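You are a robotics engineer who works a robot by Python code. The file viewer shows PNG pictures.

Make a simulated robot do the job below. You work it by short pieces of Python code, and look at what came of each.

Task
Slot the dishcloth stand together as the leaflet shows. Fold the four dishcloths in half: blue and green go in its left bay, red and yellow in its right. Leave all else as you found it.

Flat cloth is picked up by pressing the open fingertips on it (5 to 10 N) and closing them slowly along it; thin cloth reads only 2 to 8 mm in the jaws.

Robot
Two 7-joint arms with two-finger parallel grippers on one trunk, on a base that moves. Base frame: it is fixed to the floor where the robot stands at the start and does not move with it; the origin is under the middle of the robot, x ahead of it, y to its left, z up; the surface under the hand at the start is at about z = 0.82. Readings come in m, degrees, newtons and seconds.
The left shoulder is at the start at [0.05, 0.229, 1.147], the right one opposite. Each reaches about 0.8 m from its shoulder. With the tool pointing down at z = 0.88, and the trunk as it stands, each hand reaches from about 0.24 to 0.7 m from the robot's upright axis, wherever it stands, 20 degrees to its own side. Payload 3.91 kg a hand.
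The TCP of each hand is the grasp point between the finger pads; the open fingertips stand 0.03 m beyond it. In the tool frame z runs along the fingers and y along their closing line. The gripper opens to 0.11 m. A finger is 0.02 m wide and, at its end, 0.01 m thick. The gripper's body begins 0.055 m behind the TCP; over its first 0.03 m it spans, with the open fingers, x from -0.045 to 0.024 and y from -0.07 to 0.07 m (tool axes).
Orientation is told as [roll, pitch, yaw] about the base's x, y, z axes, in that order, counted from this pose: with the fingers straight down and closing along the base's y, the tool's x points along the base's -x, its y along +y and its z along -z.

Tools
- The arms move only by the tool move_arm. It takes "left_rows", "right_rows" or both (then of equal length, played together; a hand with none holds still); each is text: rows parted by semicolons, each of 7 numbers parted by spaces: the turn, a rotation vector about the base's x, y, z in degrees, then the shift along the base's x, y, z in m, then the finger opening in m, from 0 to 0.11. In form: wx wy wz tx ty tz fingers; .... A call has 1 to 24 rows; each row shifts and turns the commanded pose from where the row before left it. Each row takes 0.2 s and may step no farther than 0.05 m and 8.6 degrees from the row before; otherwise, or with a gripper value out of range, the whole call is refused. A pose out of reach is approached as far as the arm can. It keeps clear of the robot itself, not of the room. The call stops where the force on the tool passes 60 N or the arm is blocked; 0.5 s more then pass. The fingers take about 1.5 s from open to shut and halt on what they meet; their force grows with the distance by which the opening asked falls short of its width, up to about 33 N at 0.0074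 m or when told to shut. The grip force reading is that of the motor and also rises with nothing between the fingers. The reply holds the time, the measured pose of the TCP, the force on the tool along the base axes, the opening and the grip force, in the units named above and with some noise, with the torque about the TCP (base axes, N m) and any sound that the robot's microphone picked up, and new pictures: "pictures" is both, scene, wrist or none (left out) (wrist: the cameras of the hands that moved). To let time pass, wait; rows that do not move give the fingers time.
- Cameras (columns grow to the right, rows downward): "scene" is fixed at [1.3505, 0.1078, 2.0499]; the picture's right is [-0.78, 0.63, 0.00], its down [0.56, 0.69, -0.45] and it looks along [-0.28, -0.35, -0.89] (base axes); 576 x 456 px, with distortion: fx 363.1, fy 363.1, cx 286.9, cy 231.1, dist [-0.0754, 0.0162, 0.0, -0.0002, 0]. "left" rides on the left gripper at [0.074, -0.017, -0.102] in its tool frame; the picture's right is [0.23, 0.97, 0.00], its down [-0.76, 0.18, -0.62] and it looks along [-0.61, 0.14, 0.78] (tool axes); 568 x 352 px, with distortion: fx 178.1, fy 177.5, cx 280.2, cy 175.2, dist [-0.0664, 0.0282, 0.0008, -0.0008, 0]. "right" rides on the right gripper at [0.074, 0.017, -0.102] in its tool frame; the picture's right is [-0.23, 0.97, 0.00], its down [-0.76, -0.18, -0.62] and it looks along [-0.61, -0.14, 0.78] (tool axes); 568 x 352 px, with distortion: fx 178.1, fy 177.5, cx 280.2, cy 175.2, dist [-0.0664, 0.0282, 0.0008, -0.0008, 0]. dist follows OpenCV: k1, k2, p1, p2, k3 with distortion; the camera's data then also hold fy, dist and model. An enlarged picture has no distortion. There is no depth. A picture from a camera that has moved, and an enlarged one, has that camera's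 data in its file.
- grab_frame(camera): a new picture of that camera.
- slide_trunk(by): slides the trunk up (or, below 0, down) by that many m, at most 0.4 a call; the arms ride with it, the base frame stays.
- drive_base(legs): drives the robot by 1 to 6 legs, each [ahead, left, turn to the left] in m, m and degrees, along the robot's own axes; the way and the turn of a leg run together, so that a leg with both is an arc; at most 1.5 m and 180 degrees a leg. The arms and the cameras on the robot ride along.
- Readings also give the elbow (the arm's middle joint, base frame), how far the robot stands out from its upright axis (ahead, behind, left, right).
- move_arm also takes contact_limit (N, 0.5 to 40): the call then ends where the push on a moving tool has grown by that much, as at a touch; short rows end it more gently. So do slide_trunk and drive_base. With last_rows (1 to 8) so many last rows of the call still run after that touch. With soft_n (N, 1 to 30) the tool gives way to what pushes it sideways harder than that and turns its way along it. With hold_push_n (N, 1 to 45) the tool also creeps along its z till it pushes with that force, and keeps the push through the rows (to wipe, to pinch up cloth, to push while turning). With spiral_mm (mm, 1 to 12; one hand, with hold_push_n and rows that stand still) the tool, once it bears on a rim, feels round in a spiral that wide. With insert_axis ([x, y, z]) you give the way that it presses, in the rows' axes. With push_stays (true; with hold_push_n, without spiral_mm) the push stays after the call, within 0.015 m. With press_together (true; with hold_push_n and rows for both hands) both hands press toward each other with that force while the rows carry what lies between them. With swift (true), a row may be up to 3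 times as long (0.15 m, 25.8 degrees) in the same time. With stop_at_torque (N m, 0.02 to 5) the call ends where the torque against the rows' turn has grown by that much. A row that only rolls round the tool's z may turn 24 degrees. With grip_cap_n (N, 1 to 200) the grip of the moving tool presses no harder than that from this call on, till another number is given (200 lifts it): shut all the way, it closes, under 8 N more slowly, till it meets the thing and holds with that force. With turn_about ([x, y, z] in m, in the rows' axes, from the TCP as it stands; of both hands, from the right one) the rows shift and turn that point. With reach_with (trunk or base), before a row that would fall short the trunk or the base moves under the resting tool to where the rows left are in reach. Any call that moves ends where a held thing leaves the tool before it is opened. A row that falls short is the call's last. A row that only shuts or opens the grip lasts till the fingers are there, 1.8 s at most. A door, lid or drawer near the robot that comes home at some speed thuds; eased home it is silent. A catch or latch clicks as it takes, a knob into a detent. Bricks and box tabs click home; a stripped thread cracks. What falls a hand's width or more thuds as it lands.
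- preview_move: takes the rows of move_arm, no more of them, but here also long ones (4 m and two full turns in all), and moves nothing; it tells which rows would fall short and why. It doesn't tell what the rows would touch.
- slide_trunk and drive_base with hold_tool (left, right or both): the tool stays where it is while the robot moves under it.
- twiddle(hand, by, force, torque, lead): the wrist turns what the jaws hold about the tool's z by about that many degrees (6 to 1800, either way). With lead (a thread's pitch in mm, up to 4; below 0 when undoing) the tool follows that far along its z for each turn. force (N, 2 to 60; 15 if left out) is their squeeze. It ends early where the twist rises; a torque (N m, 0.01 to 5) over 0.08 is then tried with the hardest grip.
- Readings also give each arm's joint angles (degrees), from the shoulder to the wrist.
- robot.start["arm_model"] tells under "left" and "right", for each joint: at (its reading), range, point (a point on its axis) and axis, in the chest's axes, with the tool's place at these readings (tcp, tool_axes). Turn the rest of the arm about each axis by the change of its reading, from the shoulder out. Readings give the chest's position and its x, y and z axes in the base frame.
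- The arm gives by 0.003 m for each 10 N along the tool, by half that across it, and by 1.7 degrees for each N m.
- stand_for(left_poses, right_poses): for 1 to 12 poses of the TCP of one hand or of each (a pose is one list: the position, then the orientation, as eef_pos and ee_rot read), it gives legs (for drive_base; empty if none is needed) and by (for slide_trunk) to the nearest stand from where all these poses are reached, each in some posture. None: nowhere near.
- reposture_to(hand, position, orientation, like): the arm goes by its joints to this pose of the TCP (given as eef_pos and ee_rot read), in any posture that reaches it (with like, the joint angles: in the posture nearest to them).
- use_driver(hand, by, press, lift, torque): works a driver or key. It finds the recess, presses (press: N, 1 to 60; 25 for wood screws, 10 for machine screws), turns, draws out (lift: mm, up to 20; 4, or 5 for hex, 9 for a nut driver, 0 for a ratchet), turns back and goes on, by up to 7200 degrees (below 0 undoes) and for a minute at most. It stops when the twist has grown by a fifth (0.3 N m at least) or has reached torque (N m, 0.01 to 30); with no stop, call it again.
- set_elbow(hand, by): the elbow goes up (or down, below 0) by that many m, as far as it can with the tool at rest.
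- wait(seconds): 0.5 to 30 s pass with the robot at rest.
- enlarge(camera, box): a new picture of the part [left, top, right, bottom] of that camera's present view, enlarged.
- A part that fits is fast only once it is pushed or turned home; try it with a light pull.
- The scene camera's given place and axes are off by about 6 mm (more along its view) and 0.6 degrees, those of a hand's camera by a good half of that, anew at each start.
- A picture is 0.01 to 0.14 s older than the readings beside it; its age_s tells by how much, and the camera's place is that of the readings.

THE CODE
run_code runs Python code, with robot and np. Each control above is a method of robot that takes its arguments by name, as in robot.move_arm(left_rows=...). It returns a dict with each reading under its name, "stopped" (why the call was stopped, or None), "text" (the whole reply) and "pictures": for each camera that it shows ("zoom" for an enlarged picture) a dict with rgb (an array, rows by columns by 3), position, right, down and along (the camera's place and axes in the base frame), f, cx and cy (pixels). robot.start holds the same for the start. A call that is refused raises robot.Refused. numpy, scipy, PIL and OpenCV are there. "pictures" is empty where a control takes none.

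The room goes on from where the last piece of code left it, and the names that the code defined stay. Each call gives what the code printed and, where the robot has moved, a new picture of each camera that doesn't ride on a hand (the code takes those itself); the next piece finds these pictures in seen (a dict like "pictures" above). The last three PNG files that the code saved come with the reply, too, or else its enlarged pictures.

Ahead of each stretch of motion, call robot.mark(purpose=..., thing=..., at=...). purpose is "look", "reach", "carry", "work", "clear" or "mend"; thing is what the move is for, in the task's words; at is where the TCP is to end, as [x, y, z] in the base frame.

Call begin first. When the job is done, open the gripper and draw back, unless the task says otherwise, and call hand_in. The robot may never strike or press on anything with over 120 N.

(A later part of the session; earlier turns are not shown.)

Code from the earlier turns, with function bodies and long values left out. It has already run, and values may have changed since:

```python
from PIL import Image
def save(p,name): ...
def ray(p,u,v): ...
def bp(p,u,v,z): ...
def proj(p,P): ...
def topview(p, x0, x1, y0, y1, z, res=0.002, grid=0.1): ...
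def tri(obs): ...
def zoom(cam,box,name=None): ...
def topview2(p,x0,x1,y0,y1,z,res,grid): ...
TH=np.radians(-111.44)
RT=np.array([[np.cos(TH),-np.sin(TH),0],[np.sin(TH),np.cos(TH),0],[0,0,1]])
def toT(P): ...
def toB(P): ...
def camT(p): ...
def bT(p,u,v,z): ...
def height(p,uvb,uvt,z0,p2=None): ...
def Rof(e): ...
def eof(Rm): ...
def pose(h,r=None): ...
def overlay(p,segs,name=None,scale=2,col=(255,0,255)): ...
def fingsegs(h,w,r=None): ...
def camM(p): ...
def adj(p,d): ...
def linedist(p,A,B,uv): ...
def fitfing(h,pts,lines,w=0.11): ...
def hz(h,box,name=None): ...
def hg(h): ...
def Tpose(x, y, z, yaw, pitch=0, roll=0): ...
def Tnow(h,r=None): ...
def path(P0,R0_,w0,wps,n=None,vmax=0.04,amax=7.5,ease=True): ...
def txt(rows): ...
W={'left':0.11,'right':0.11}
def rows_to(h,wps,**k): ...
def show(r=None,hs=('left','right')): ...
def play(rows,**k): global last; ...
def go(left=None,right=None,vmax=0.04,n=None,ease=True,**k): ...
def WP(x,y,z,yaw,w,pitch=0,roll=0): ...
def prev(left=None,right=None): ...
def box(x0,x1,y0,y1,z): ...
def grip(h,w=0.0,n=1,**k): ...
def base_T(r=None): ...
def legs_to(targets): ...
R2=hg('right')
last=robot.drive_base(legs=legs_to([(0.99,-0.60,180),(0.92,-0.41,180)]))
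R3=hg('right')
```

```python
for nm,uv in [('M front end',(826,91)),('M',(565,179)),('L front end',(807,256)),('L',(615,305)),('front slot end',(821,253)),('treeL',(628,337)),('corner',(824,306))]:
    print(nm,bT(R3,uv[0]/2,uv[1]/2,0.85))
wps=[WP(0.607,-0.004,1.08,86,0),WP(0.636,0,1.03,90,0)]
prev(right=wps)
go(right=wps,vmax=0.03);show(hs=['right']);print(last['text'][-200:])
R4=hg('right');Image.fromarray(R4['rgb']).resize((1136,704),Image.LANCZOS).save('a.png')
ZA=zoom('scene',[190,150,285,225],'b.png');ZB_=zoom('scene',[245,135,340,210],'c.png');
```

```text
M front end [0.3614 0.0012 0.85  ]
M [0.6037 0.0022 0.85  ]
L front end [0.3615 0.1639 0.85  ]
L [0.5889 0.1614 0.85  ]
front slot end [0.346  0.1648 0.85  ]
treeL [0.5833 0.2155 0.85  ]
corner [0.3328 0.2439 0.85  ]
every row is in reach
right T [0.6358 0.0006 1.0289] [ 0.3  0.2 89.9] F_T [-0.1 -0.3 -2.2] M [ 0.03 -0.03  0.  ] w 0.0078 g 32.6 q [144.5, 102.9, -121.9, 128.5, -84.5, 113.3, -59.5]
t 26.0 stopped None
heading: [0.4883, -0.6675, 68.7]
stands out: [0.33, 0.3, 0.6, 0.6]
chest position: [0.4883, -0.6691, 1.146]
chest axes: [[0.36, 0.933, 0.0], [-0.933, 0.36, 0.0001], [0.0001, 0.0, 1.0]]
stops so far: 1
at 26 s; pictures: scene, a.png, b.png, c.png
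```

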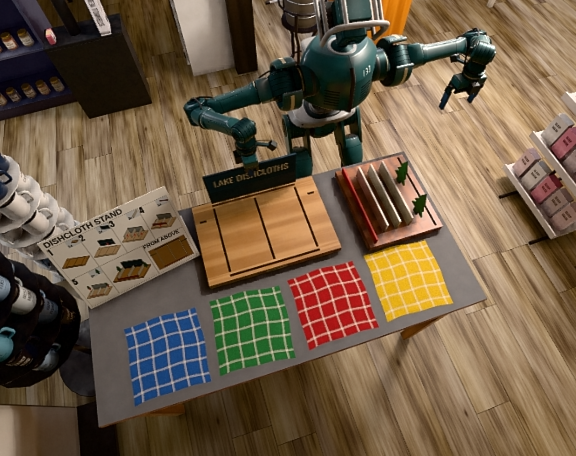

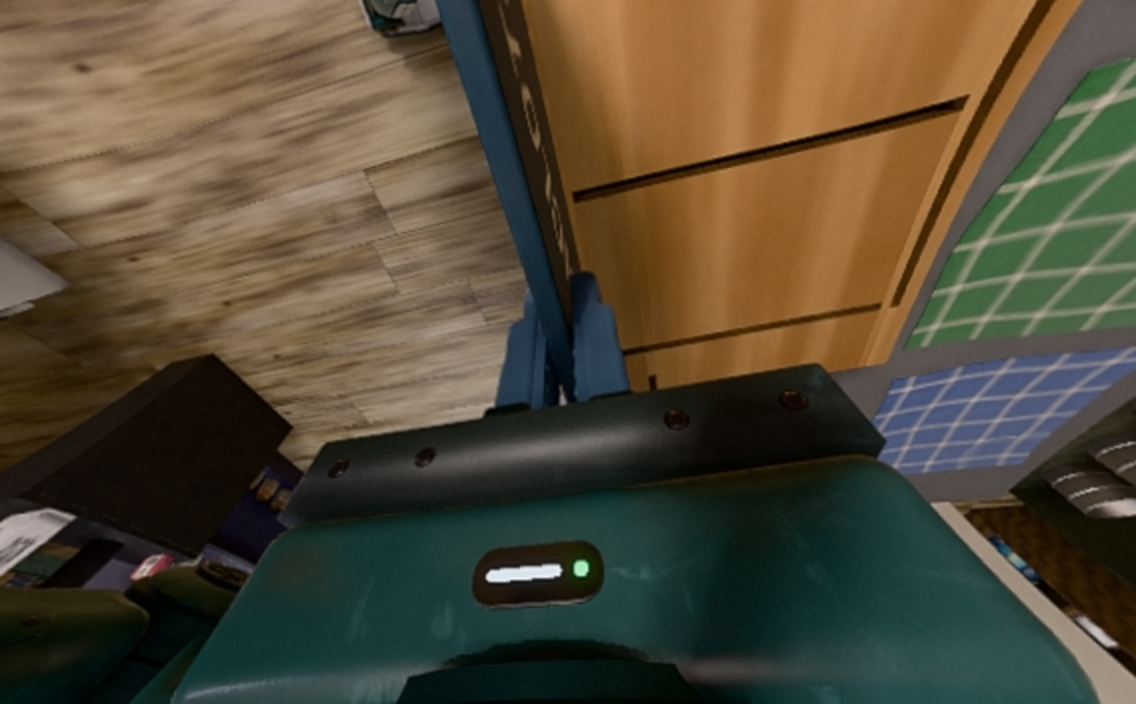

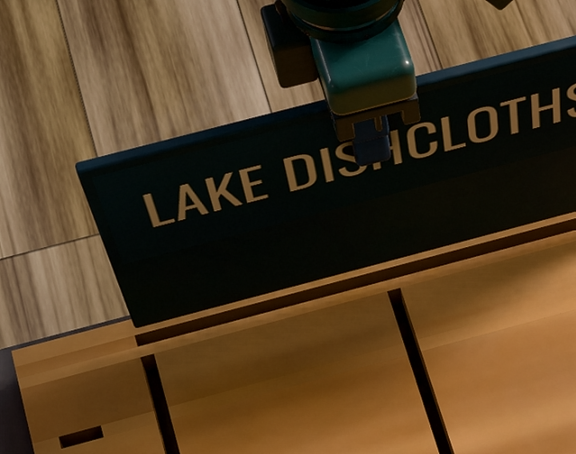

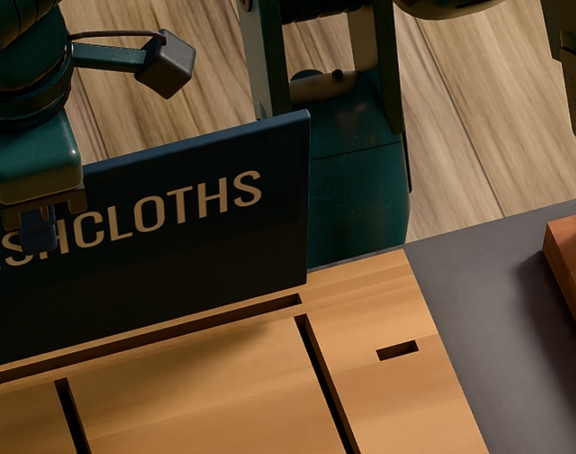

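```python
def on_plane(p,u,v,axis,val):
    o,r=ray(p,u,v);o=toT(o);r=r@RT;return o+r*(val-o[axis])/r[axis]
for x in(0.630,0.632,0.634):
    print(x,'bottom',on_plane(ZA,135,328,0,x),on_plane(ZB_,306,283,0,x),'top',on_plane(ZA,76,168,0,x),on_plane(ZB_,311,118,0,x))
print('slot',bT(ZA,135,337,.848),bT(ZA,138,347,.848),bT(ZB_,298,293,.848),bT(ZB_,302,303,.848))
H1=hz('right',[235,0,335,110],'a.png');H2=hz('right',[255,70,335,190],'b.png');H3=hz('right',[420,0,540,170],'c.png')
```

```text
0.63 bottom [0.63   0.1636 0.8853] [ 0.63   -0.1664  0.8874] top [0.63   0.1645 1.0564] [ 0.63   -0.1657  1.0528]
0.632 bottom [0.632  0.1638 0.8822] [ 0.632  -0.1671  0.8843] top [0.632  0.1647 1.0537] [ 0.632  -0.1664  1.0502]
0.634 bottom [0.634  0.1639 0.8791] [ 0.634  -0.1678  0.8812] top [0.634  0.1648 1.0511] [ 0.634  -0.1671  1.0475]
slot [0.6475 0.1669 0.848 ] [0.6397 0.1666 0.848 ] [ 0.6496 -0.1681  0.848 ] [ 0.6412 -0.1682  0.848 ]
at 26 s; pictures: a.png, b.png, c.png
```

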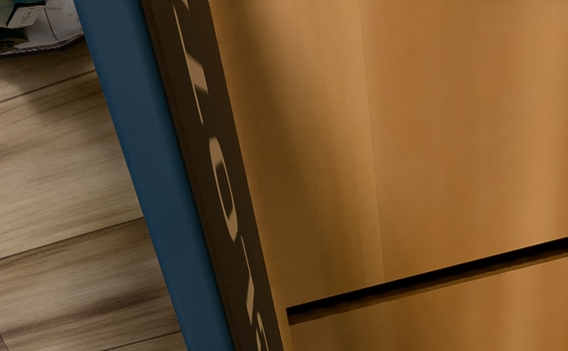

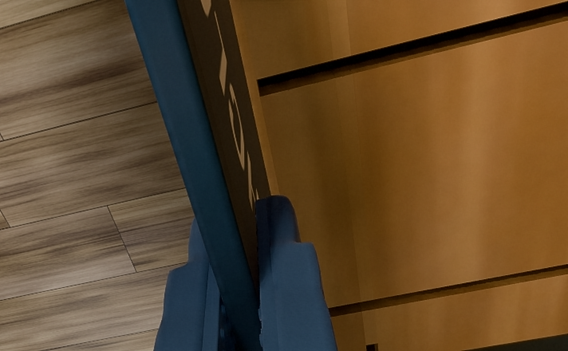

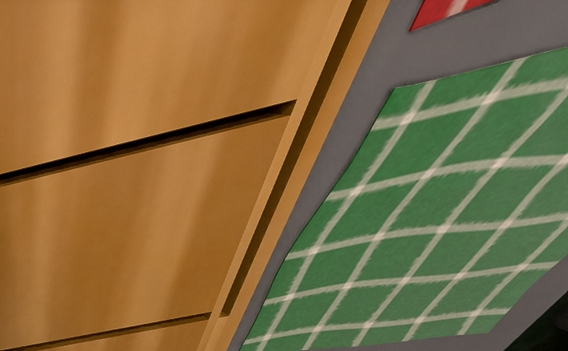

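```python
for z in(0.846,0.85,0.854):
    print(z,'Mback',bT(H1,286,307,z),bT(H1,290,326,z),'Mfront',bT(H3,297,99,z),bT(H3,289,117,z),'Lfront',bT(H3,212,312,z),bT(H3,208,320,z))
print('front slot inner',bT(H3,351,0,.85),bT(H3,219,317,.85),'outer',bT(H3,369,0,.85),bT(H3,229,316,.85))
for z in(0.876,0.882): print('sign bottom',bT(H1,212,0,z),bT(H1,284,351,z),bT(H2,272,195,z))
print('sign top',bT(H1,75,0,1.045),bT(H1,186,351,1.045),bT(H1,140,0,1.045),bT(H1,237,351,1.045))
```

```text
0.846 Mback [ 0.6276 -0.0028  0.846 ] [0.6275 0.0067 0.846 ] Mfront [ 0.355  -0.0027  0.846 ] [0.3556 0.0072 0.846 ] Lfront [0.3549 0.1619 0.846 ] [0.3557 0.1707 0.846 ]
0.85 Mback [ 0.6275 -0.0038  0.85  ] [0.6274 0.0056 0.85  ] Mfront [ 0.3587 -0.0037  0.85  ] [0.3593 0.0061 0.85  ] Lfront [0.3586 0.1586 0.85  ] [0.3594 0.1673 0.85  ]
0.854 Mback [ 0.6274 -0.0048  0.854 ] [0.6273 0.0044 0.854 ] Mfront [ 0.3624 -0.0047  0.854 ] [0.3629 0.0049 0.854 ] Lfront [0.3623 0.1553 0.854 ] [0.3631 0.1638 0.854 ]
front slot inner [ 0.3507 -0.0481  0.85  ] [0.3504 0.166  0.85  ] outer [ 0.3407 -0.0457  0.85  ] [0.3417 0.167  0.85  ]
sign bottom [ 0.6308 -0.1118  0.876 ] [0.632  0.0087 0.876 ] [0.6315 0.0503 0.876 ]
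sign bottom [ 0.6305 -0.1109  0.882 ] [0.6317 0.0068 0.882 ] [0.6313 0.0474 0.882 ]
sign top [ 0.64  -0.091  1.045] [ 0.6404 -0.0496  1.045 ] [ 0.6326 -0.0892  1.045 ] [ 0.6323 -0.0477  1.045 ]
at 26 s; pictures: none, as the robot has not moved
```

```python
from scipy.ndimage import map_coordinates, gaussian_filter
def edge(p,a,b,hw=4,n=40,sign=0):
    im=gaussian_filter(p['rgb'].astype(float),(0.8,0.8,0));a=np.array(a,float);b=np.array(b,float)
    d=(b-a)/np.linalg.norm(b-a);nn=np.array([-d[1],d[0]]);ss=np.arange(-hw,hw+.01,0.25);pts=[];ts=np.linspace(0.03,0.97,n)
    for t in ts:
        c=a+(b-a)*t;prof=0
        for k in(-2,-1,0,1,2):
            q=c+k*d+ss[:,None]*nn
            prof=prof+np.stack([map_coordinates(im[...,ch],[q[:,1],q[:,0]],order=1,mode='nearest') for ch in range(3)],1)
        g=np.gradient(prof,axis=0);g=np.linalg.norm(g,axis=1) if sign==0 else np.maximum(sign*g.sum(1),0)
        i=np.argmax(g);w=np.maximum(g-0.6*g[i],0)*(abs(ss-ss[i])<2);pts.append((w@ss)/(w.sum()+1e-9))
    pts=np.array(pts);ok=np.ones(n,bool)
    for _ in range(4):
        c=np.polyfit(ts[ok],pts[ok],1);e=pts-np.polyval(c,ts);ok=abs(e)<max(0.3,2*e[ok].std())
    return a+nn*np.polyval(c,0),b+nn*np.polyval(c,1),round(float(e[ok].std()),2),int(ok.sum())
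def edgeT(p,a,b,z,**k):
    A,B,s,n=edge(p,a,b,**k);PA,PB=bT(p,*A,z),bT(p,*B,z);d=PB-PA
    return PA.round(4),PB.round(4),round(float((np.degrees(np.arctan2(d[1],d[0]))+45)%90-45),2),s,n
print('sign bottom',edgeT(H1,(212,0),(284,351),0.876))
print('sign bottom',edgeT(H2,(230,0),(272,192),0.876))
print('sign top back',edgeT(H1,(75,0),(186,351),1.045))
print('sign top back',edgeT(H2,(126,0),(195,215),1.045))
print('M edge',edgeT(H1,(290,306),(565,237),0.848),edgeT(H3,(0,174),(294,100),0.848))
print('front slot',edgeT(H3,(351,0),(220,315),0.848),edgeT(H3,(369,0),(230,314),0.848))
print('scene sign',edgeT(ZA,(140,327),(570,213),0.848),edgeT(ZB_,(2,362),(302,284),0.848))
print('scene slot',edgeT(ZA,(142,346),(570,236),0.848,hw=3),edgeT(ZB_,(2,382),(298,304),0.848,hw=3))
```

```text
sign bottom (array([ 0.6321, -0.1119,  0.876 ]), array([0.6322, 0.0087, 0.876 ]), -0.06, 0.05, 40)
sign bottom (array([ 0.6322, -0.0447,  0.876 ]), array([0.6322, 0.0486, 0.876 ]), -0.04, 0.03, 40)
sign top back (array([ 0.6402, -0.091 ,  1.045 ]), array([ 0.6402, -0.0496,  1.045 ]), 0.06, 0.09, 40)
sign top back (array([ 0.6402, -0.0679,  1.045 ]), array([ 0.6402, -0.031 ,  1.045 ]), 0.04, 0.04, 40)
M edge (array([ 0.6255, -0.0031,  0.848 ]), array([ 0.494 , -0.0032,  0.848 ]), 0.04, 0.02, 40) (array([ 0.5461, -0.0032,  0.848 ]), array([ 0.3587, -0.0033,  0.848 ]), 0.04, 0.03, 40)
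front slot (array([ 0.3488, -0.0479,  0.848 ]), array([0.3493, 0.1649, 0.848 ]), -0.15, 0.02, 40) (array([ 0.3399, -0.0461,  0.848 ]), array([0.3406, 0.1659, 0.848 ]), -0.19, 0.02, 40)
scene sign (array([0.6542, 0.1622, 0.848 ]), array([ 0.6549, -0.1272,  0.848 ]), 0.14, 0.03, 40) (array([0.6548, 0.0321, 0.848 ]), array([ 0.6552, -0.1728,  0.848 ]), 0.12, 0.03, 40)
scene slot (array([0.6407, 0.164 , 0.848 ]), array([ 0.6398, -0.122 ,  0.848 ]), -0.18, 0.2, 37) (array([0.641 , 0.0359, 0.848 ]), array([ 0.6413, -0.1654,  0.848 ]), 0.09, 0.03, 40)
at 26 s; pictures: none, as the robot has not moved
```

```python
def rel(h,steps,w=None,**k):
    # steps: list of (dx,dy,dz[,rx,ry,rz]) in the table frame, one per row
    rows=[]
    for s in steps:
        s=list(s)+[0]*(6-len(s));rows.append(list(RT@np.array(s[3:6],float))+list(RT@np.array(s[:3],float))+[W[h] if w is None else w])
    return play({h:np.array(rows)},**k)
def heard(r=None):
    r=r or last
    for l in r['text'].split('\n'):
        if not l.startswith(('time_s','left_','right_','trunk tr','robot x','stands','chest','stops so')): print('  >',l)
robot.mark(purpose='work',thing='back panel of the dishcloth stand',at=list(toB([0.640,0.001,0.985])))
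rel('right',[(0.002,0.0007,-0.008),(0.002,0.0006,-0.008),(0,0,-0.005)])
show(hs=['right'])
rel('right',[(0,0,-0.004)]*8,contact_limit=8);show(hs=['right']);heard()
zoom('scene',[190,150,285,225],'a.png');zoom('scene',[245,135,340,210],'b.png');
```

```text
right T [0.6396 0.0024 1.0084] [ 0.2  0.3 89.9] F_T [ 0.1 -0.3 -2.2] M [0.03 0.   0.  ] w 0.0078 g 33.1 q [137.2, 104.8, -119.0, 129.9, -87.3, 109.8, -61.0]
t 27.0 stopped None
STOPPED stopped in row 8 (right hand): the force on the tool changed by as much as was asked; the commanded pose now lies on the row's line, as far along as the tool got
right T [0.6393 0.0016 0.9851] [-0.1  0.1 89.9] F_T [-0.1 -0.1 -2.2] M [ 0.02 -0.    0.01] w 0.0078 g 33.4 q [127.7, 104.8, -115.8, 130.4, -89.7, 104.2, -61.7]
t 29.2 stopped stopped in row 8 (right hand): the force on the tool changed by as much as was asked; the commanded pose now lies on the row's line, as far along as the tool got
  > right joints allow a turn about the tool's z of: [230.0, -110.0]
  > stopped in row 8 (right hand): the force on the tool changed by as much as was asked; the commanded pose now lies on the row's line, as far along as the tool got
at 29 s; pictures: scene, a.png, b.png
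```

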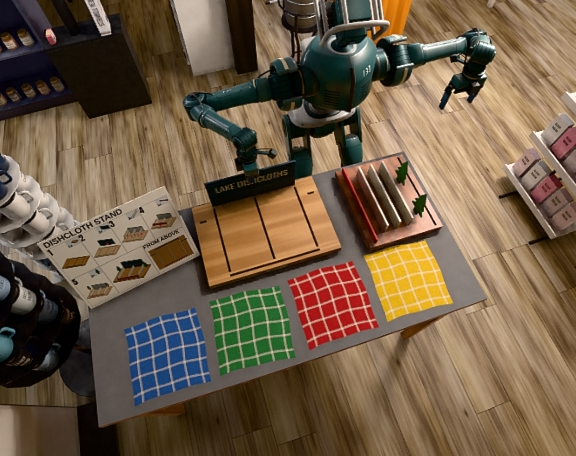

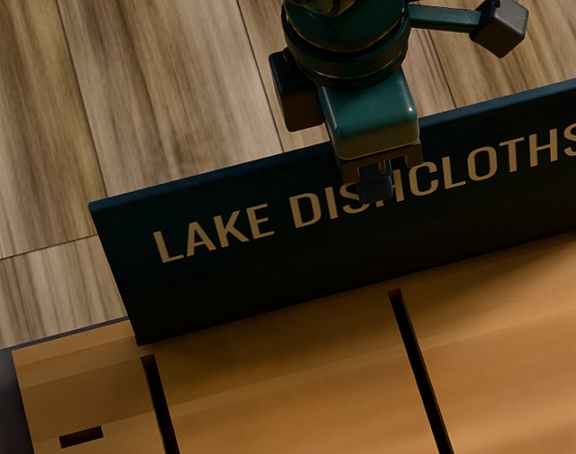

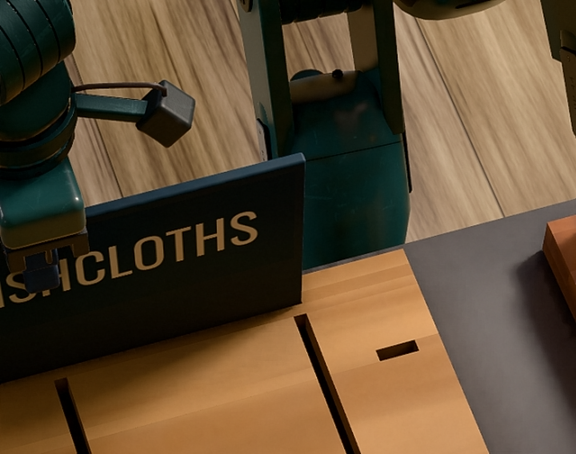

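```python
rel('right',[(0,0,-0.002)]*4+[(0,0,0)]*2);show(hs=['right']);heard()
zoom('scene',[190,150,285,225],'a.png');
```

```text
right T [0.6394 0.0016 0.985 ] [ 0.   0.2 89.9] F_T [ 1.2  1.9 17.5] M [-0.05 -0.14  0.02] w 0.0078 g 33.2 q [127.3, 104.9, -115.6, 130.3, -89.8, 103.9, -62.0]
t 30.4 stopped None
  > right joints allow a turn about the tool's z of: [230.0, -110.0]
at 30 s; pictures: scene, a.png
```

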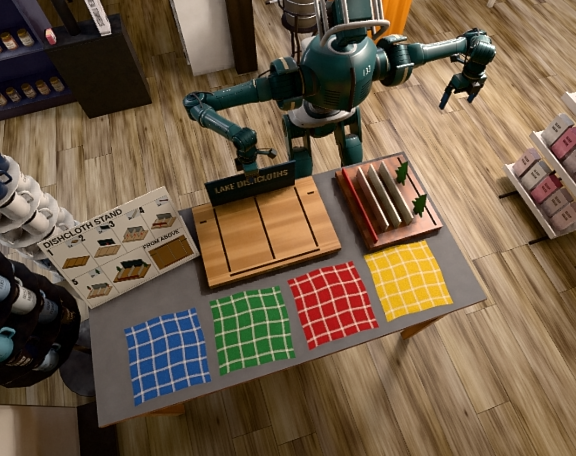

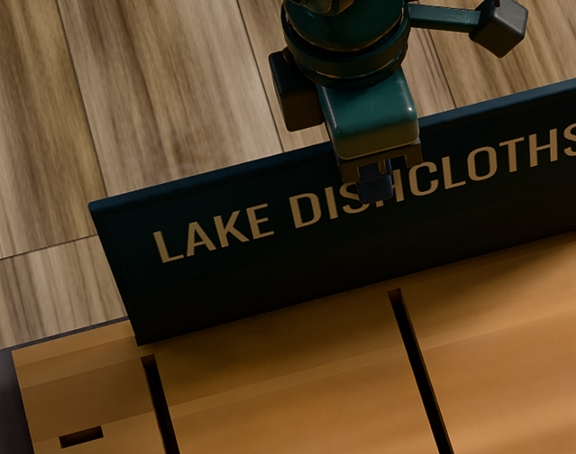

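```python
rel('right',[(0,0,-0.0025)]*2+[(0,0,0)]*2);show(hs=['right']);heard()
rel('right',[(0,0,0.004)]*3+[(0,0,0.002)]*2+[(0,0,0)]*2);show(hs=['right']);heard()
zoom('scene',[190,150,285,225],'a.png');
```

```text
right T [0.6395 0.0015 0.9849] [ 0.1  0.1 89.9] F_T [ 1.7  3.4 29. ] M [-0.12 -0.25  0.01] w 0.0078 g 33.1 q [127.1, 104.9, -115.6, 130.3, -89.9, 103.7, -62.0]
t 31.3 stopped None
  > right joints allow a turn about the tool's z of: [230.0, -110.0]
right T [0.6395 0.0019 0.9875] [-0.1  0.2 89.9] F_T [ 0.1 -0.1 -2.1] M [0.01 0.   0.  ] w 0.0078 g 33.1 q [126.9, 104.7, -114.5, 130.4, -89.1, 104.4, -61.8]
t 32.8 stopped None
  > right joints allow a turn about the tool's z of: [230.0, -110.0]
at 33 s; pictures: scene, a.png
```

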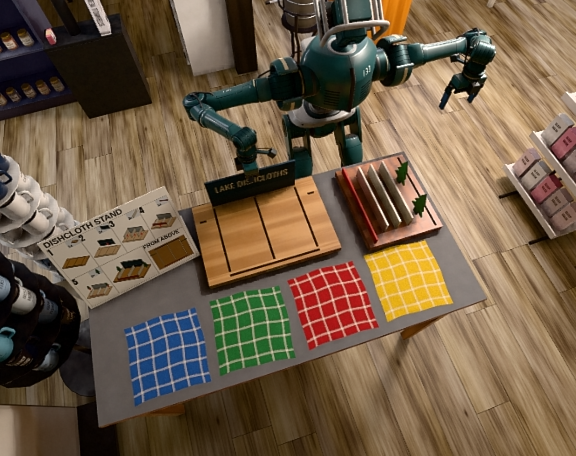

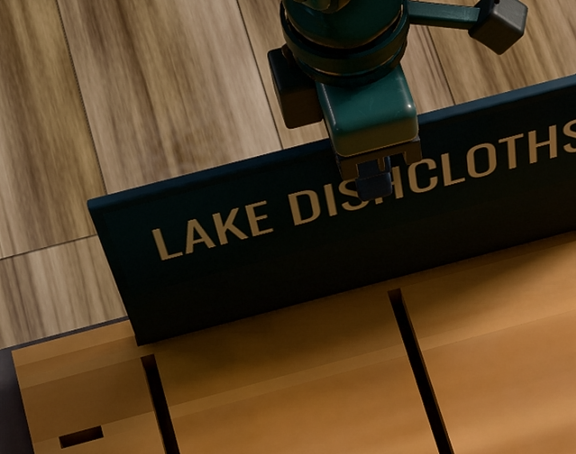

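```python
Q=hz('right',[300,60,390,120]);im=np.clip(Q['rgb'].astype(float)*2.0,0,255).astype(np.uint8);Image.fromarray(im).resize((1136,702),Image.LANCZOS).save('a.png')
Q2=hz('right',[440,20,540,110]);im=np.clip(Q2['rgb'].astype(float)*2.0,0,255).astype(np.uint8);Image.fromarray(im).resize((1136,702),Image.LANCZOS).save('b.png')
print(toT(Q['position']))
ZA2=zoom('scene',[190,150,285,225])
print('sign height', on_plane(ZA,76,168,0,0.636)[2]-on_plane(ZA,135,328,0,0.636)[2], 'bottom at TCP 1.029:',on_plane(ZA,135,328,0,0.6372),'now top',on_plane(ZA2,87,204,0,0.641))
```

```text
[ 0.6244 -0.0736  1.0917]
sign height 0.17245268847988227 bottom at TCP 1.029: [0.6372 0.1642 0.8742] now top [0.641  0.1664 1.0069]
at 33 s; pictures: a.png, b.png
```

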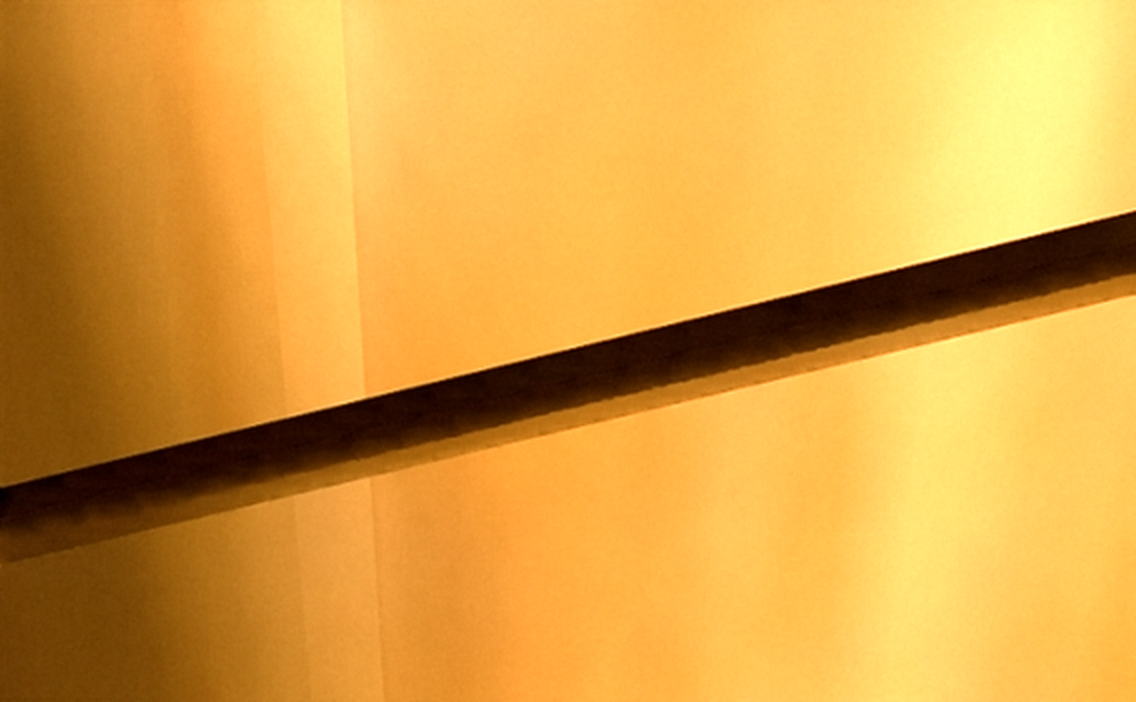

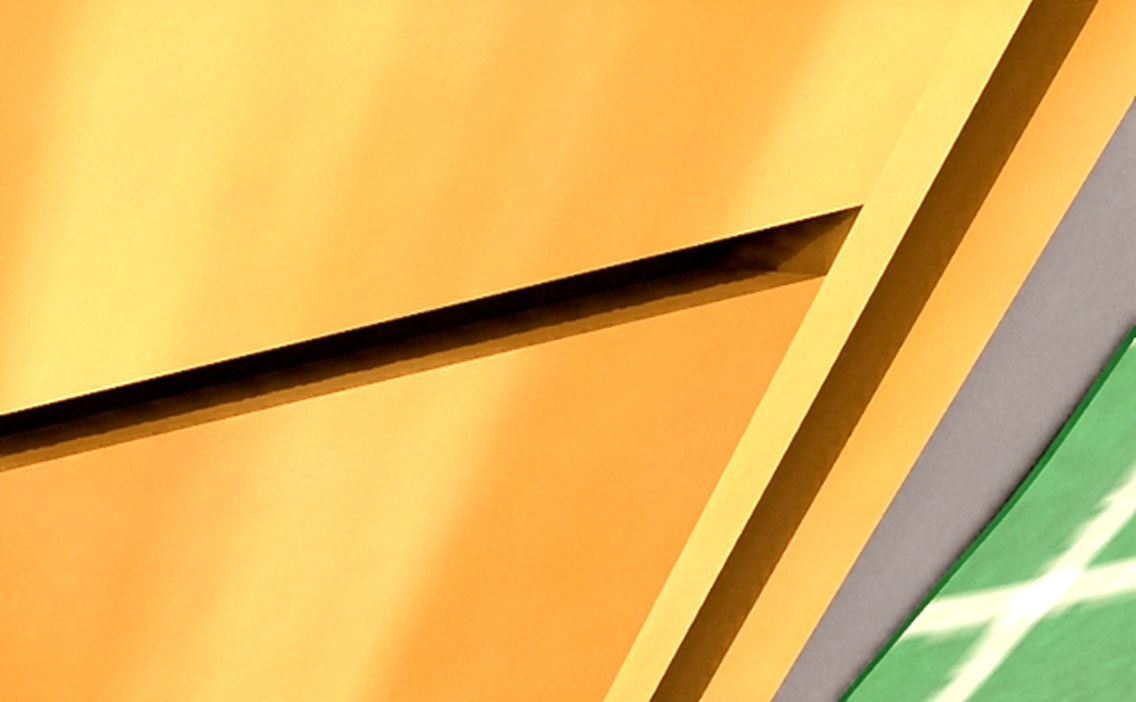

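```python
top=bT(Q2,828/2,273/2,0.848);print(top,on_plane(Q2,740/2,268/2,0,top[0]))
rel('right',[(0,0,-0.003)]*2+[(0,0,0)]);show(hs=['right'])
robot.mark(purpose='clear',thing='back panel of the dishcloth stand',at=list(toB([0.62,-0.01,1.06])))
rel('right',[(0,0,0.003)],w=0.03)
show(hs=['right']);print(last['right_elbow'])
pv=robot.preview_move(right_rows=txt(rows_to('right',[WP(0.64,0,1.06,90,0.03),WP(0.5,-0.25,1.04,35,0.03),WP(0.468,-0.4205,0.96,0,0.03)])))
print(pv)
```

```text
[0.3561 0.0051 0.848 ] [0.3561 0.0053 0.8352]
right T [0.6399 0.0021 0.9845] [ 0.2  0.1 89.8] F_T [-0.5  1.   4.2] M [ 0.06 -0.01  0.  ] w 0.0078 g 33.3 q [126.4, 105.0, -114.7, 130.7, -89.8, 103.7, -61.9]
t 33.5 stopped None
right T [0.6394 0.0008 0.9847] [ 0.2  0.1 89.9] F_T [-0.2 -0.2  0.1] M [ 0.01 -0.04  0.  ] w 0.0297 g 0.1 q [126.4, 104.9, -114.6, 130.8, -89.7, 103.7, -61.6]
t 34.4 stopped None
[0.9879, -0.8559, 1.103]
{'stopped': None, 'text': 'every row is in reach', 'every row is in reach': '', 'pictures': {}}
at 34 s; pictures: scene
```

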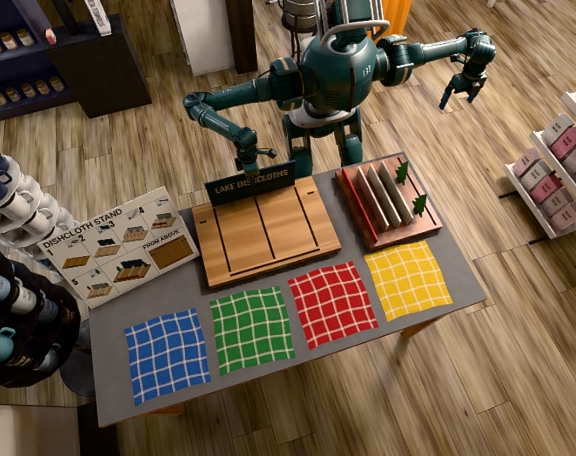

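```python
def links(h,r=None):
    r=r or last;P,Rm=pose(h,r);wr=toT(P-0.19*Rm[:,2]);el=toT(r[h+'_elbow'])
    sh=toT(np.array(r['chest position'])+np.array(r['chest axes']).T@np.array([0.05,0.229 if h=='left' else -0.229,0]))
    print(h,'shoulder',sh.round(3),'elbow',el.round(3),'wrist',wr.round(3))
robot.mark(purpose='reach',thing='first divider of the dishcloth stand',at=list(toB([0.468,-0.4205,0.905])))
go(right=[WP(0.639,0.0,1.05,90,0.03),WP(0.58,-0.06,1.07,72,0.03),WP(0.49,-0.30,1.03,25,0.03),WP(0.468,-0.4205,0.965,0,0.03)])
show(hs=['right']);links('right');heard()
def tview(h,x0,x1,y0,y1,z,name,res=0.0004,box=None,lines=()):
    # rectified view of the plane z by the hand camera, table frame; up=+x, left=+y
    p=hg(h) if box is None else hz(h,box)
    im=topview(camT(p),x0,x1,y0,y1,z,res,0.05)
    Image.fromarray(im).save(name);return p
R5=hg('right')
overlay(R5,[box(0.333,0.603,-0.4245,-0.4165,0.905)]+fingsegs('right',0.03),'a.png')
H=hz('right',[200,0,400,220]);overlay(H,[box(0.333,0.603,-0.4245,-0.4165,0.905)]+fingsegs('right',0.03),'b.png');
```

```text
right T [ 0.4686 -0.4205  0.9651] [ 0.  -0.4 -0.2] F_T [-0.2  0.1  0.1] M [-0.03 -0.01 -0.01] w 0.0297 g 0.0 q [110.8, 9.0, -114.6, 89.5, -67.6, 70.5, 72.4]
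t 37.7 stopped None
right shoulder [ 0.863 -0.183  1.147] elbow [ 0.57  -0.154  1.249] wrist [ 0.467 -0.42   1.155]
  > right joints allow a turn about the tool's z of: [120.0, -240.0]
at 38 s; pictures: scene, a.png, b.png
```

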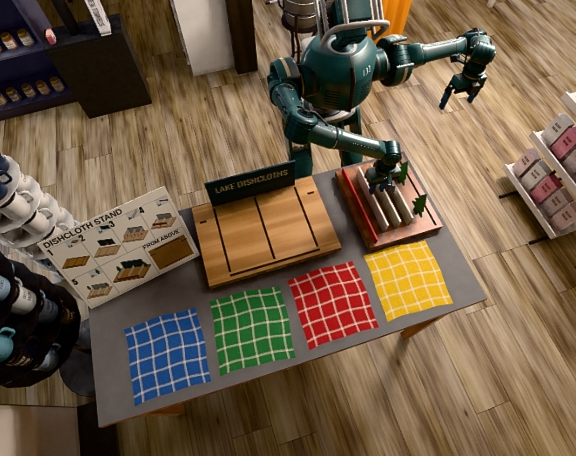

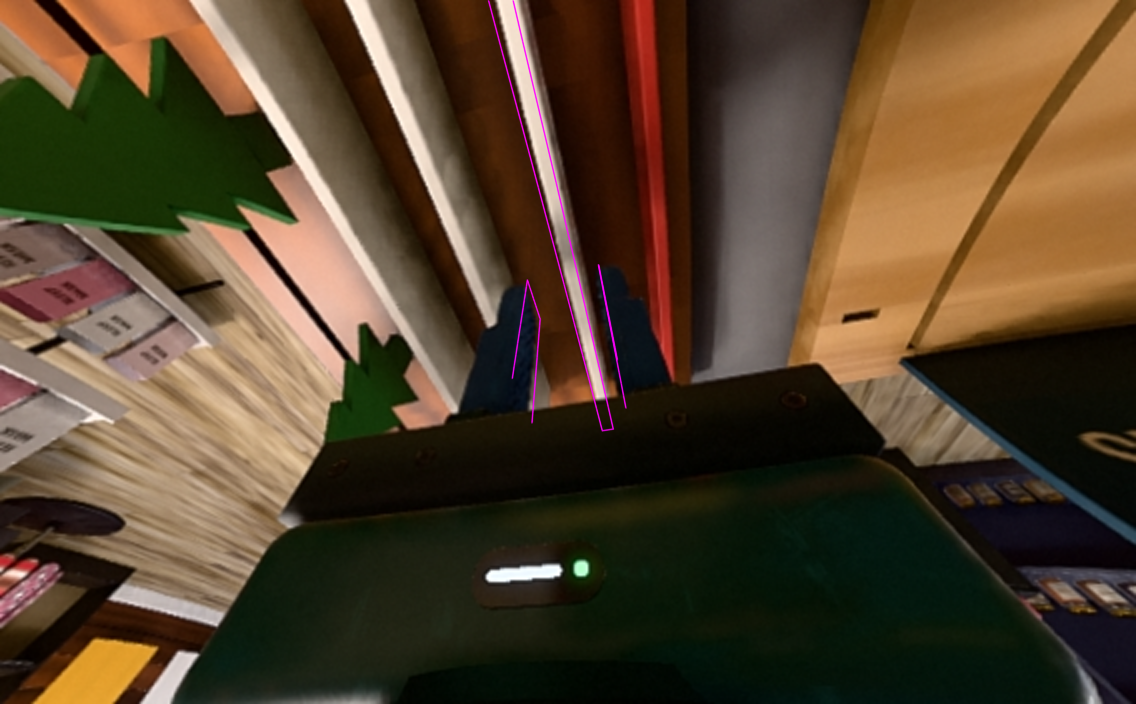

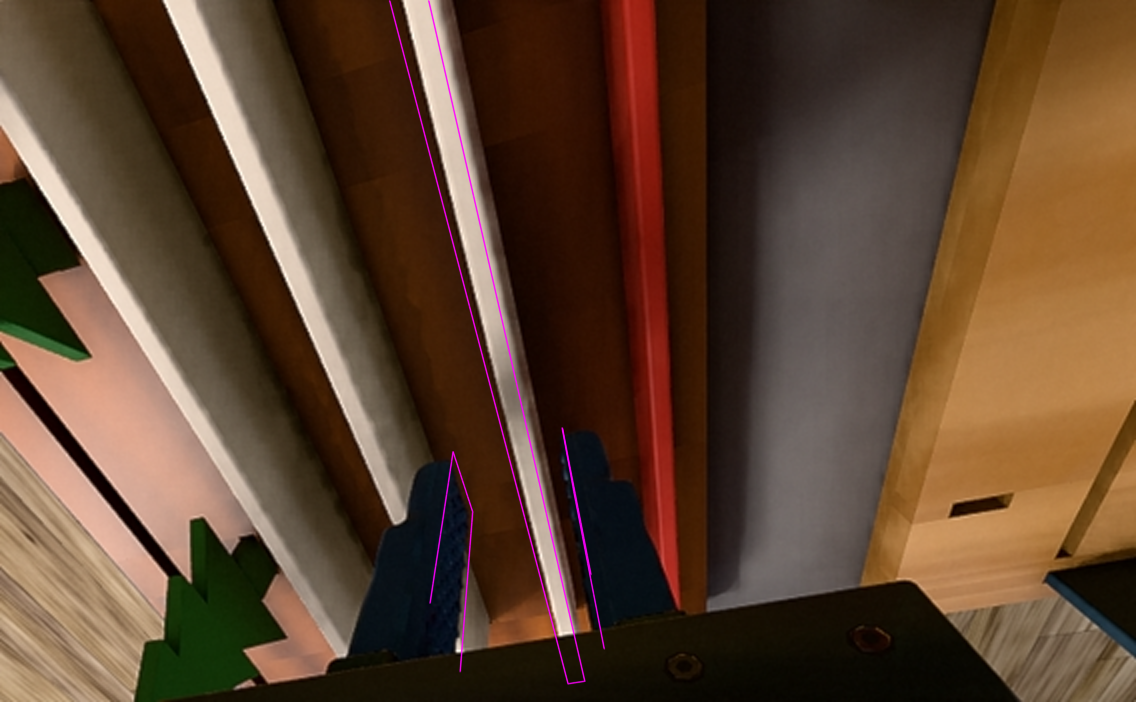

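```python
e1=edgeT(H,(202,0),(278,314),0.905,sign=0,hw=3);print(e1)
print('tree slot R',bT(H,981/2,505/2,0.848),'R slot back',bT(H,1064/2,556/2,0.848))
print('d2',edgeT(H,(82,0),(195,259),0.905,hw=3),'rail',edgeT(H,(302,0),(328,260),0.881,hw=3))
yc=(e1[0][1]+e1[1][1])/2+0.004;print(yc)
go(right=[WP(0.471,yc,0.903,0,0.026)],vmax=0.025)
grip('right',0.0);show(hs=['right'])
robot.mark(purpose='carry',thing='first divider of the dishcloth stand',at=list(toB([0.492,0.163,0.93])))
go(right=[WP(0.471,yc,0.935,0,0),WP(0.472,yc+0.012,0.985,0,0),WP(0.478,-0.25,0.995,0,0),WP(0.485,0.10,0.97,0,0),WP(0.488,0.163,0.94,0,0)])
show(hs=['right']);links('right');heard()
R6=hg('right');Image.fromarray(R6['rgb']).resize((1136,704),Image.LANCZOS).save('a.png')
H=hz('right',[200,0,400,220],'b.png');ZA=zoom('scene',[180,205,275,290],'c.png')
```

```text
(array([ 0.3702, -0.4218,  0.905 ]), array([ 0.565 , -0.4232,  0.905 ]), -0.39, 0.06, 40)
tree slot R [ 0.5892 -0.214   0.848 ] R slot back [ 0.6343 -0.162   0.848 ]
d2 (array([ 0.3586, -0.4709,  0.905 ]), array([ 0.4942, -0.4721,  0.905 ]), -0.53, 0.03, 40) rail (array([ 0.3779, -0.377 ,  0.881 ]), array([ 0.5362, -0.372 ,  0.881 ]), 1.82, 1.8, 40)
-0.4185
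right T [ 0.4708 -0.4175  0.9025] [-0.1  0.2  0. ] F_T [0.5 1.9 0.3] M [ 0.12 -0.02 -0.1 ] w 0.0075 g 32.4 q [105.0, 8.0, -118.9, 90.1, -73.7, 64.0, 74.8]
t 39.7 stopped None
right T [0.4872 0.1625 0.9402] [-0.2  0.1 -0.1] F_T [-0.2 -0.1 -0.9] M [ 0.02 -0.03  0.  ] w 0.0075 g 33.6 q [112.4, 78.0, -121.3, 74.1, -82.8, 82.3, -5.2]
t 43.7 stopped None
right shoulder [ 0.863 -0.183  1.146] elbow [0.782 0.116 1.168] wrist [0.488 0.163 1.13 ]
  > right joints allow a turn about the tool's z of: [170.0, -160.0]
at 44 s; pictures: scene, a.png, b.png, c.png
```

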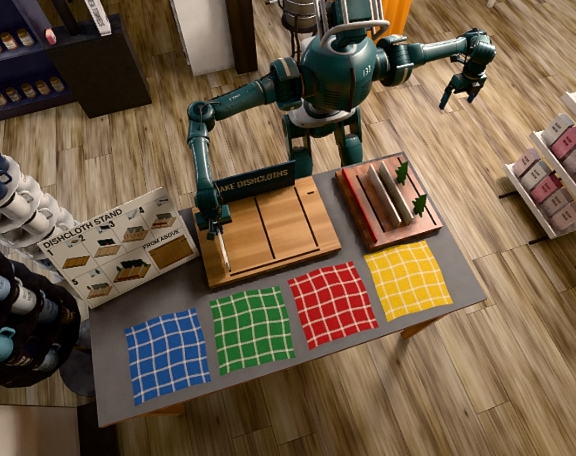

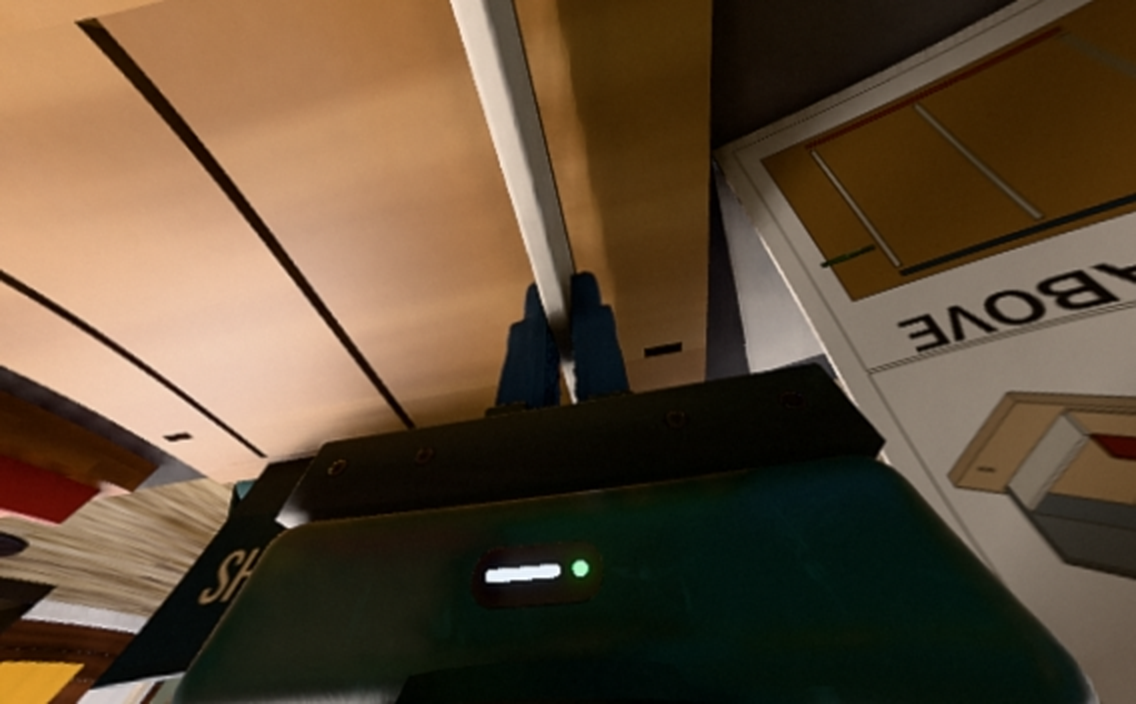

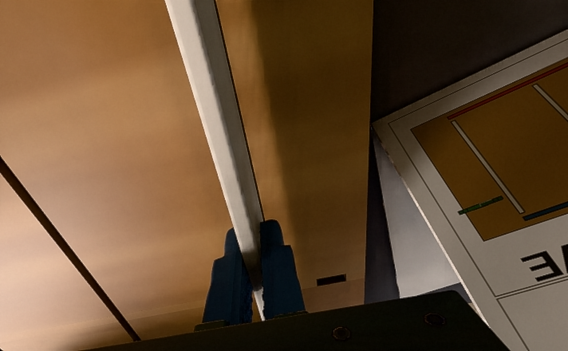

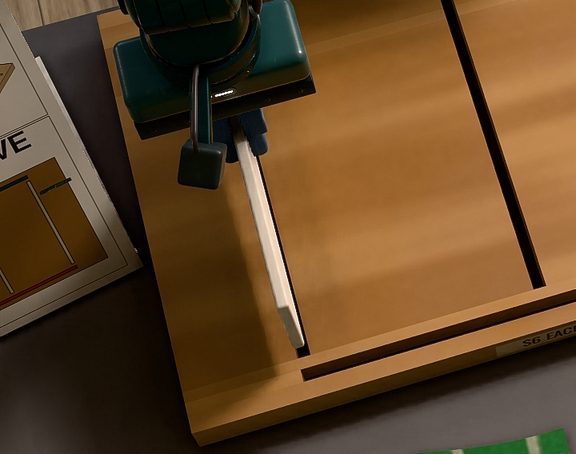

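```python
zt=0.905+0.0377;zbm=0.830+0.0377
Hh=hz('right',[215,0,300,140]);overlay(Hh,[],'a.png')
print('top left edge',edgeT(H,(165,0),(232,226),zt,hw=3))
print('board edge',edgeT(H,(373,0),(365,300),0.848,hw=3))
print('M slot',edgeT(H,(0,155),(139,336),0.848,hw=3),edgeT(H,(0,170),(134,338),0.848,hw=3))
print('tree slot',bT(H,331,280,0.848),'M front end',bT(R6,88/2,21/2,0.848))
Zs=zoom('scene',[200,240,260,290]);overlay(Zs,[],'b.png');
```

```text
top left edge (array([0.3956, 0.1582, 0.9427]), array([0.4625, 0.1578, 0.9427]), -0.35, 0.04, 40)
board edge (array([0.4035, 0.2427, 0.848 ]), array([0.6153, 0.242 , 0.848 ]), -0.2, 0.07, 40)
M slot (array([0.4217, 0.0003, 0.848 ]), array([0.6147, 0.0005, 0.848 ]), 0.07, 0.02, 40) (array([ 0.4301, -0.0084,  0.848 ]), array([ 0.6172, -0.0078,  0.848 ]), 0.16, 0.02, 40)
tree slot [0.5825 0.2122 0.848 ] M front end [ 0.3568 -0.0036  0.848 ]
at 44 s; pictures: a.png, b.png
```

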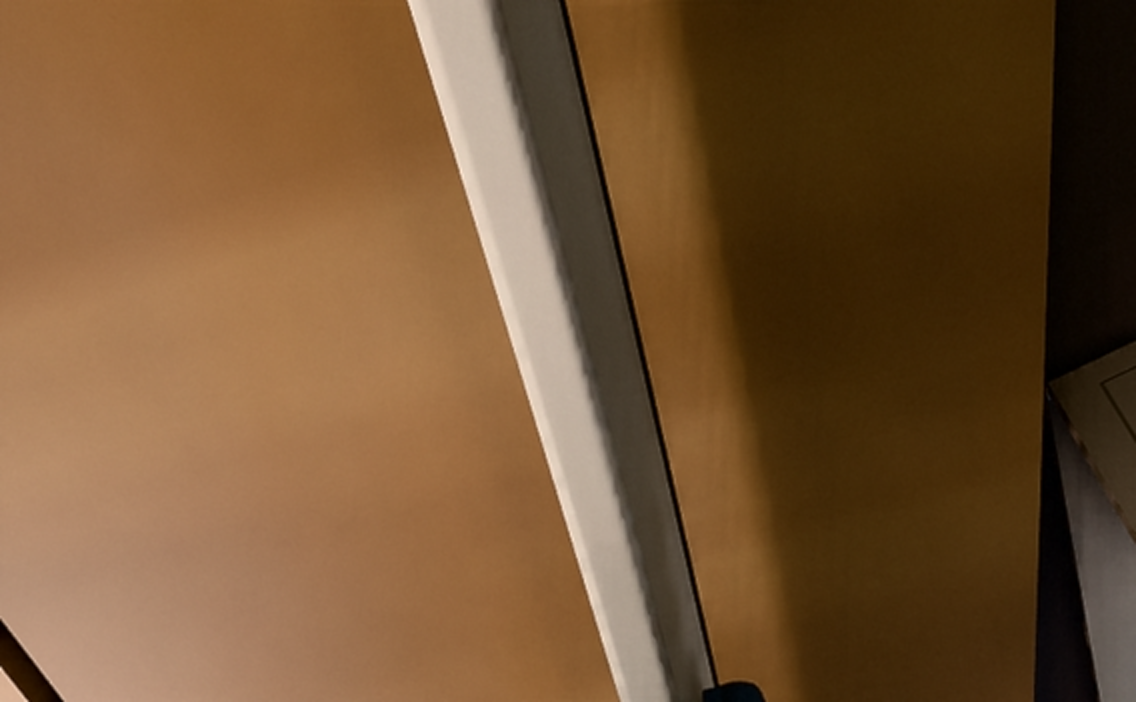

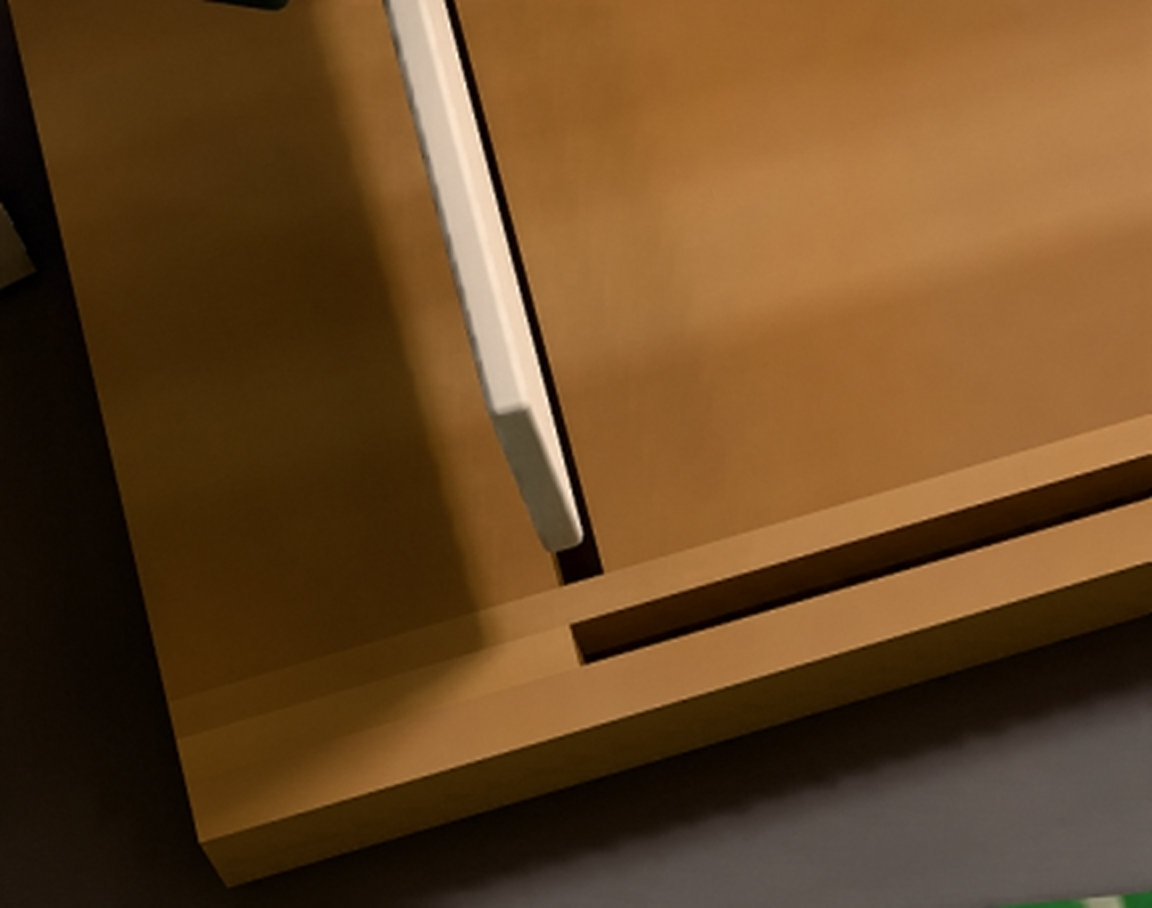

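```python
print('bottom edge',edgeT(Hh,(280,0),(355.5,340),zbm,hw=2.5,sign=0))
print('slot +y edge',edgeT(Hh,(284,0),(358.5,340),0.848,hw=2))
print('top left',edgeT(Hh,(204,0),(310,350),zt,hw=3))
print('scene: end top',bT(Zs,492/2,413/2,0.9045+0.0377),bT(Zs,527/2,404/2,0.9045+0.0377),'bottom',bT(Zs,552/2,552/2,zbm),bT(Zs,585/2,543/2,zbm),'slot',bT(Zs,562/2,586/2,.848),bT(Zs,604/2,574/2,.848))
print('scene yaw: div', edgeT(Zs,(193,0),(246,203),zt,hw=3),'slot',edgeT(Zs,(229,0),(301,284),0.848,hw=2))
```

```text
bottom edge (array([0.3878, 0.1663, 0.8677]), array([0.4987, 0.1657, 0.8677]), -0.27, 0.05, 36)
slot +y edge (array([0.3851, 0.165 , 0.848 ]), array([0.5086, 0.1648, 0.848 ]), -0.12, 0.05, 40)
top left (array([0.3956, 0.1582, 0.9427]), array([0.4624, 0.1578, 0.9427]), -0.35, 0.03, 40)
scene: end top [0.3593 0.1663 0.9422] [0.3591 0.1599 0.9422] bottom [0.3604 0.1659 0.8677] [0.3603 0.1595 0.8677] slot [0.3611 0.1667 0.848 ] [0.361  0.1583 0.848 ]
scene yaw: div (array([0.4458, 0.1659, 0.9427]), array([0.3604, 0.166 , 0.9427]), -0.05, 0.16, 39) slot (array([0.4901, 0.1583, 0.848 ]), array([0.3624, 0.1585, 0.848 ]), -0.1, 0.07, 40)
at 44 s; pictures: none, as the robot has not moved
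```

```python
robot.mark(purpose='work',thing='first divider of the dishcloth stand',at=list(toB([0.4895,0.1613,0.9025])))
rel('right',[(0.001,-0.0006,-0.007,0,0,0.08),(0.001,-0.0006,-0.007,0,0,0.07)]+[(0,0,-0.004)]*8,contact_limit=10);show(hs=['right']);heard()
zoom('scene',[180,205,275,290],'a.png');
```

```text
STOPPED stopped in row 10 (right hand): the force on the tool changed by as much as was asked; the commanded pose now lies on the row's line, as far along as the tool got
right T [0.4891 0.1615 0.9033] [0.  0.7 0. ] F_T [-0.   0.6  1.1] M [ 0.    0.22 -0.08] w 0.0075 g 32.8 q [107.2, 78.1, -121.8, 74.5, -82.4, 75.9, -5.1]
t 46.5 stopped stopped in row 10 (right hand): the force on the tool changed by as much as was asked; the commanded pose now lies on the row's line, as far along as the tool got
  > right joints allow a turn about the tool's z of: [180.0, -160.0]
  > stopped in row 10 (right hand): the force on the tool changed by as much as was asked; the commanded pose now lies on the row's line, as far along as the tool got
at 46 s; pictures: scene, a.png
```

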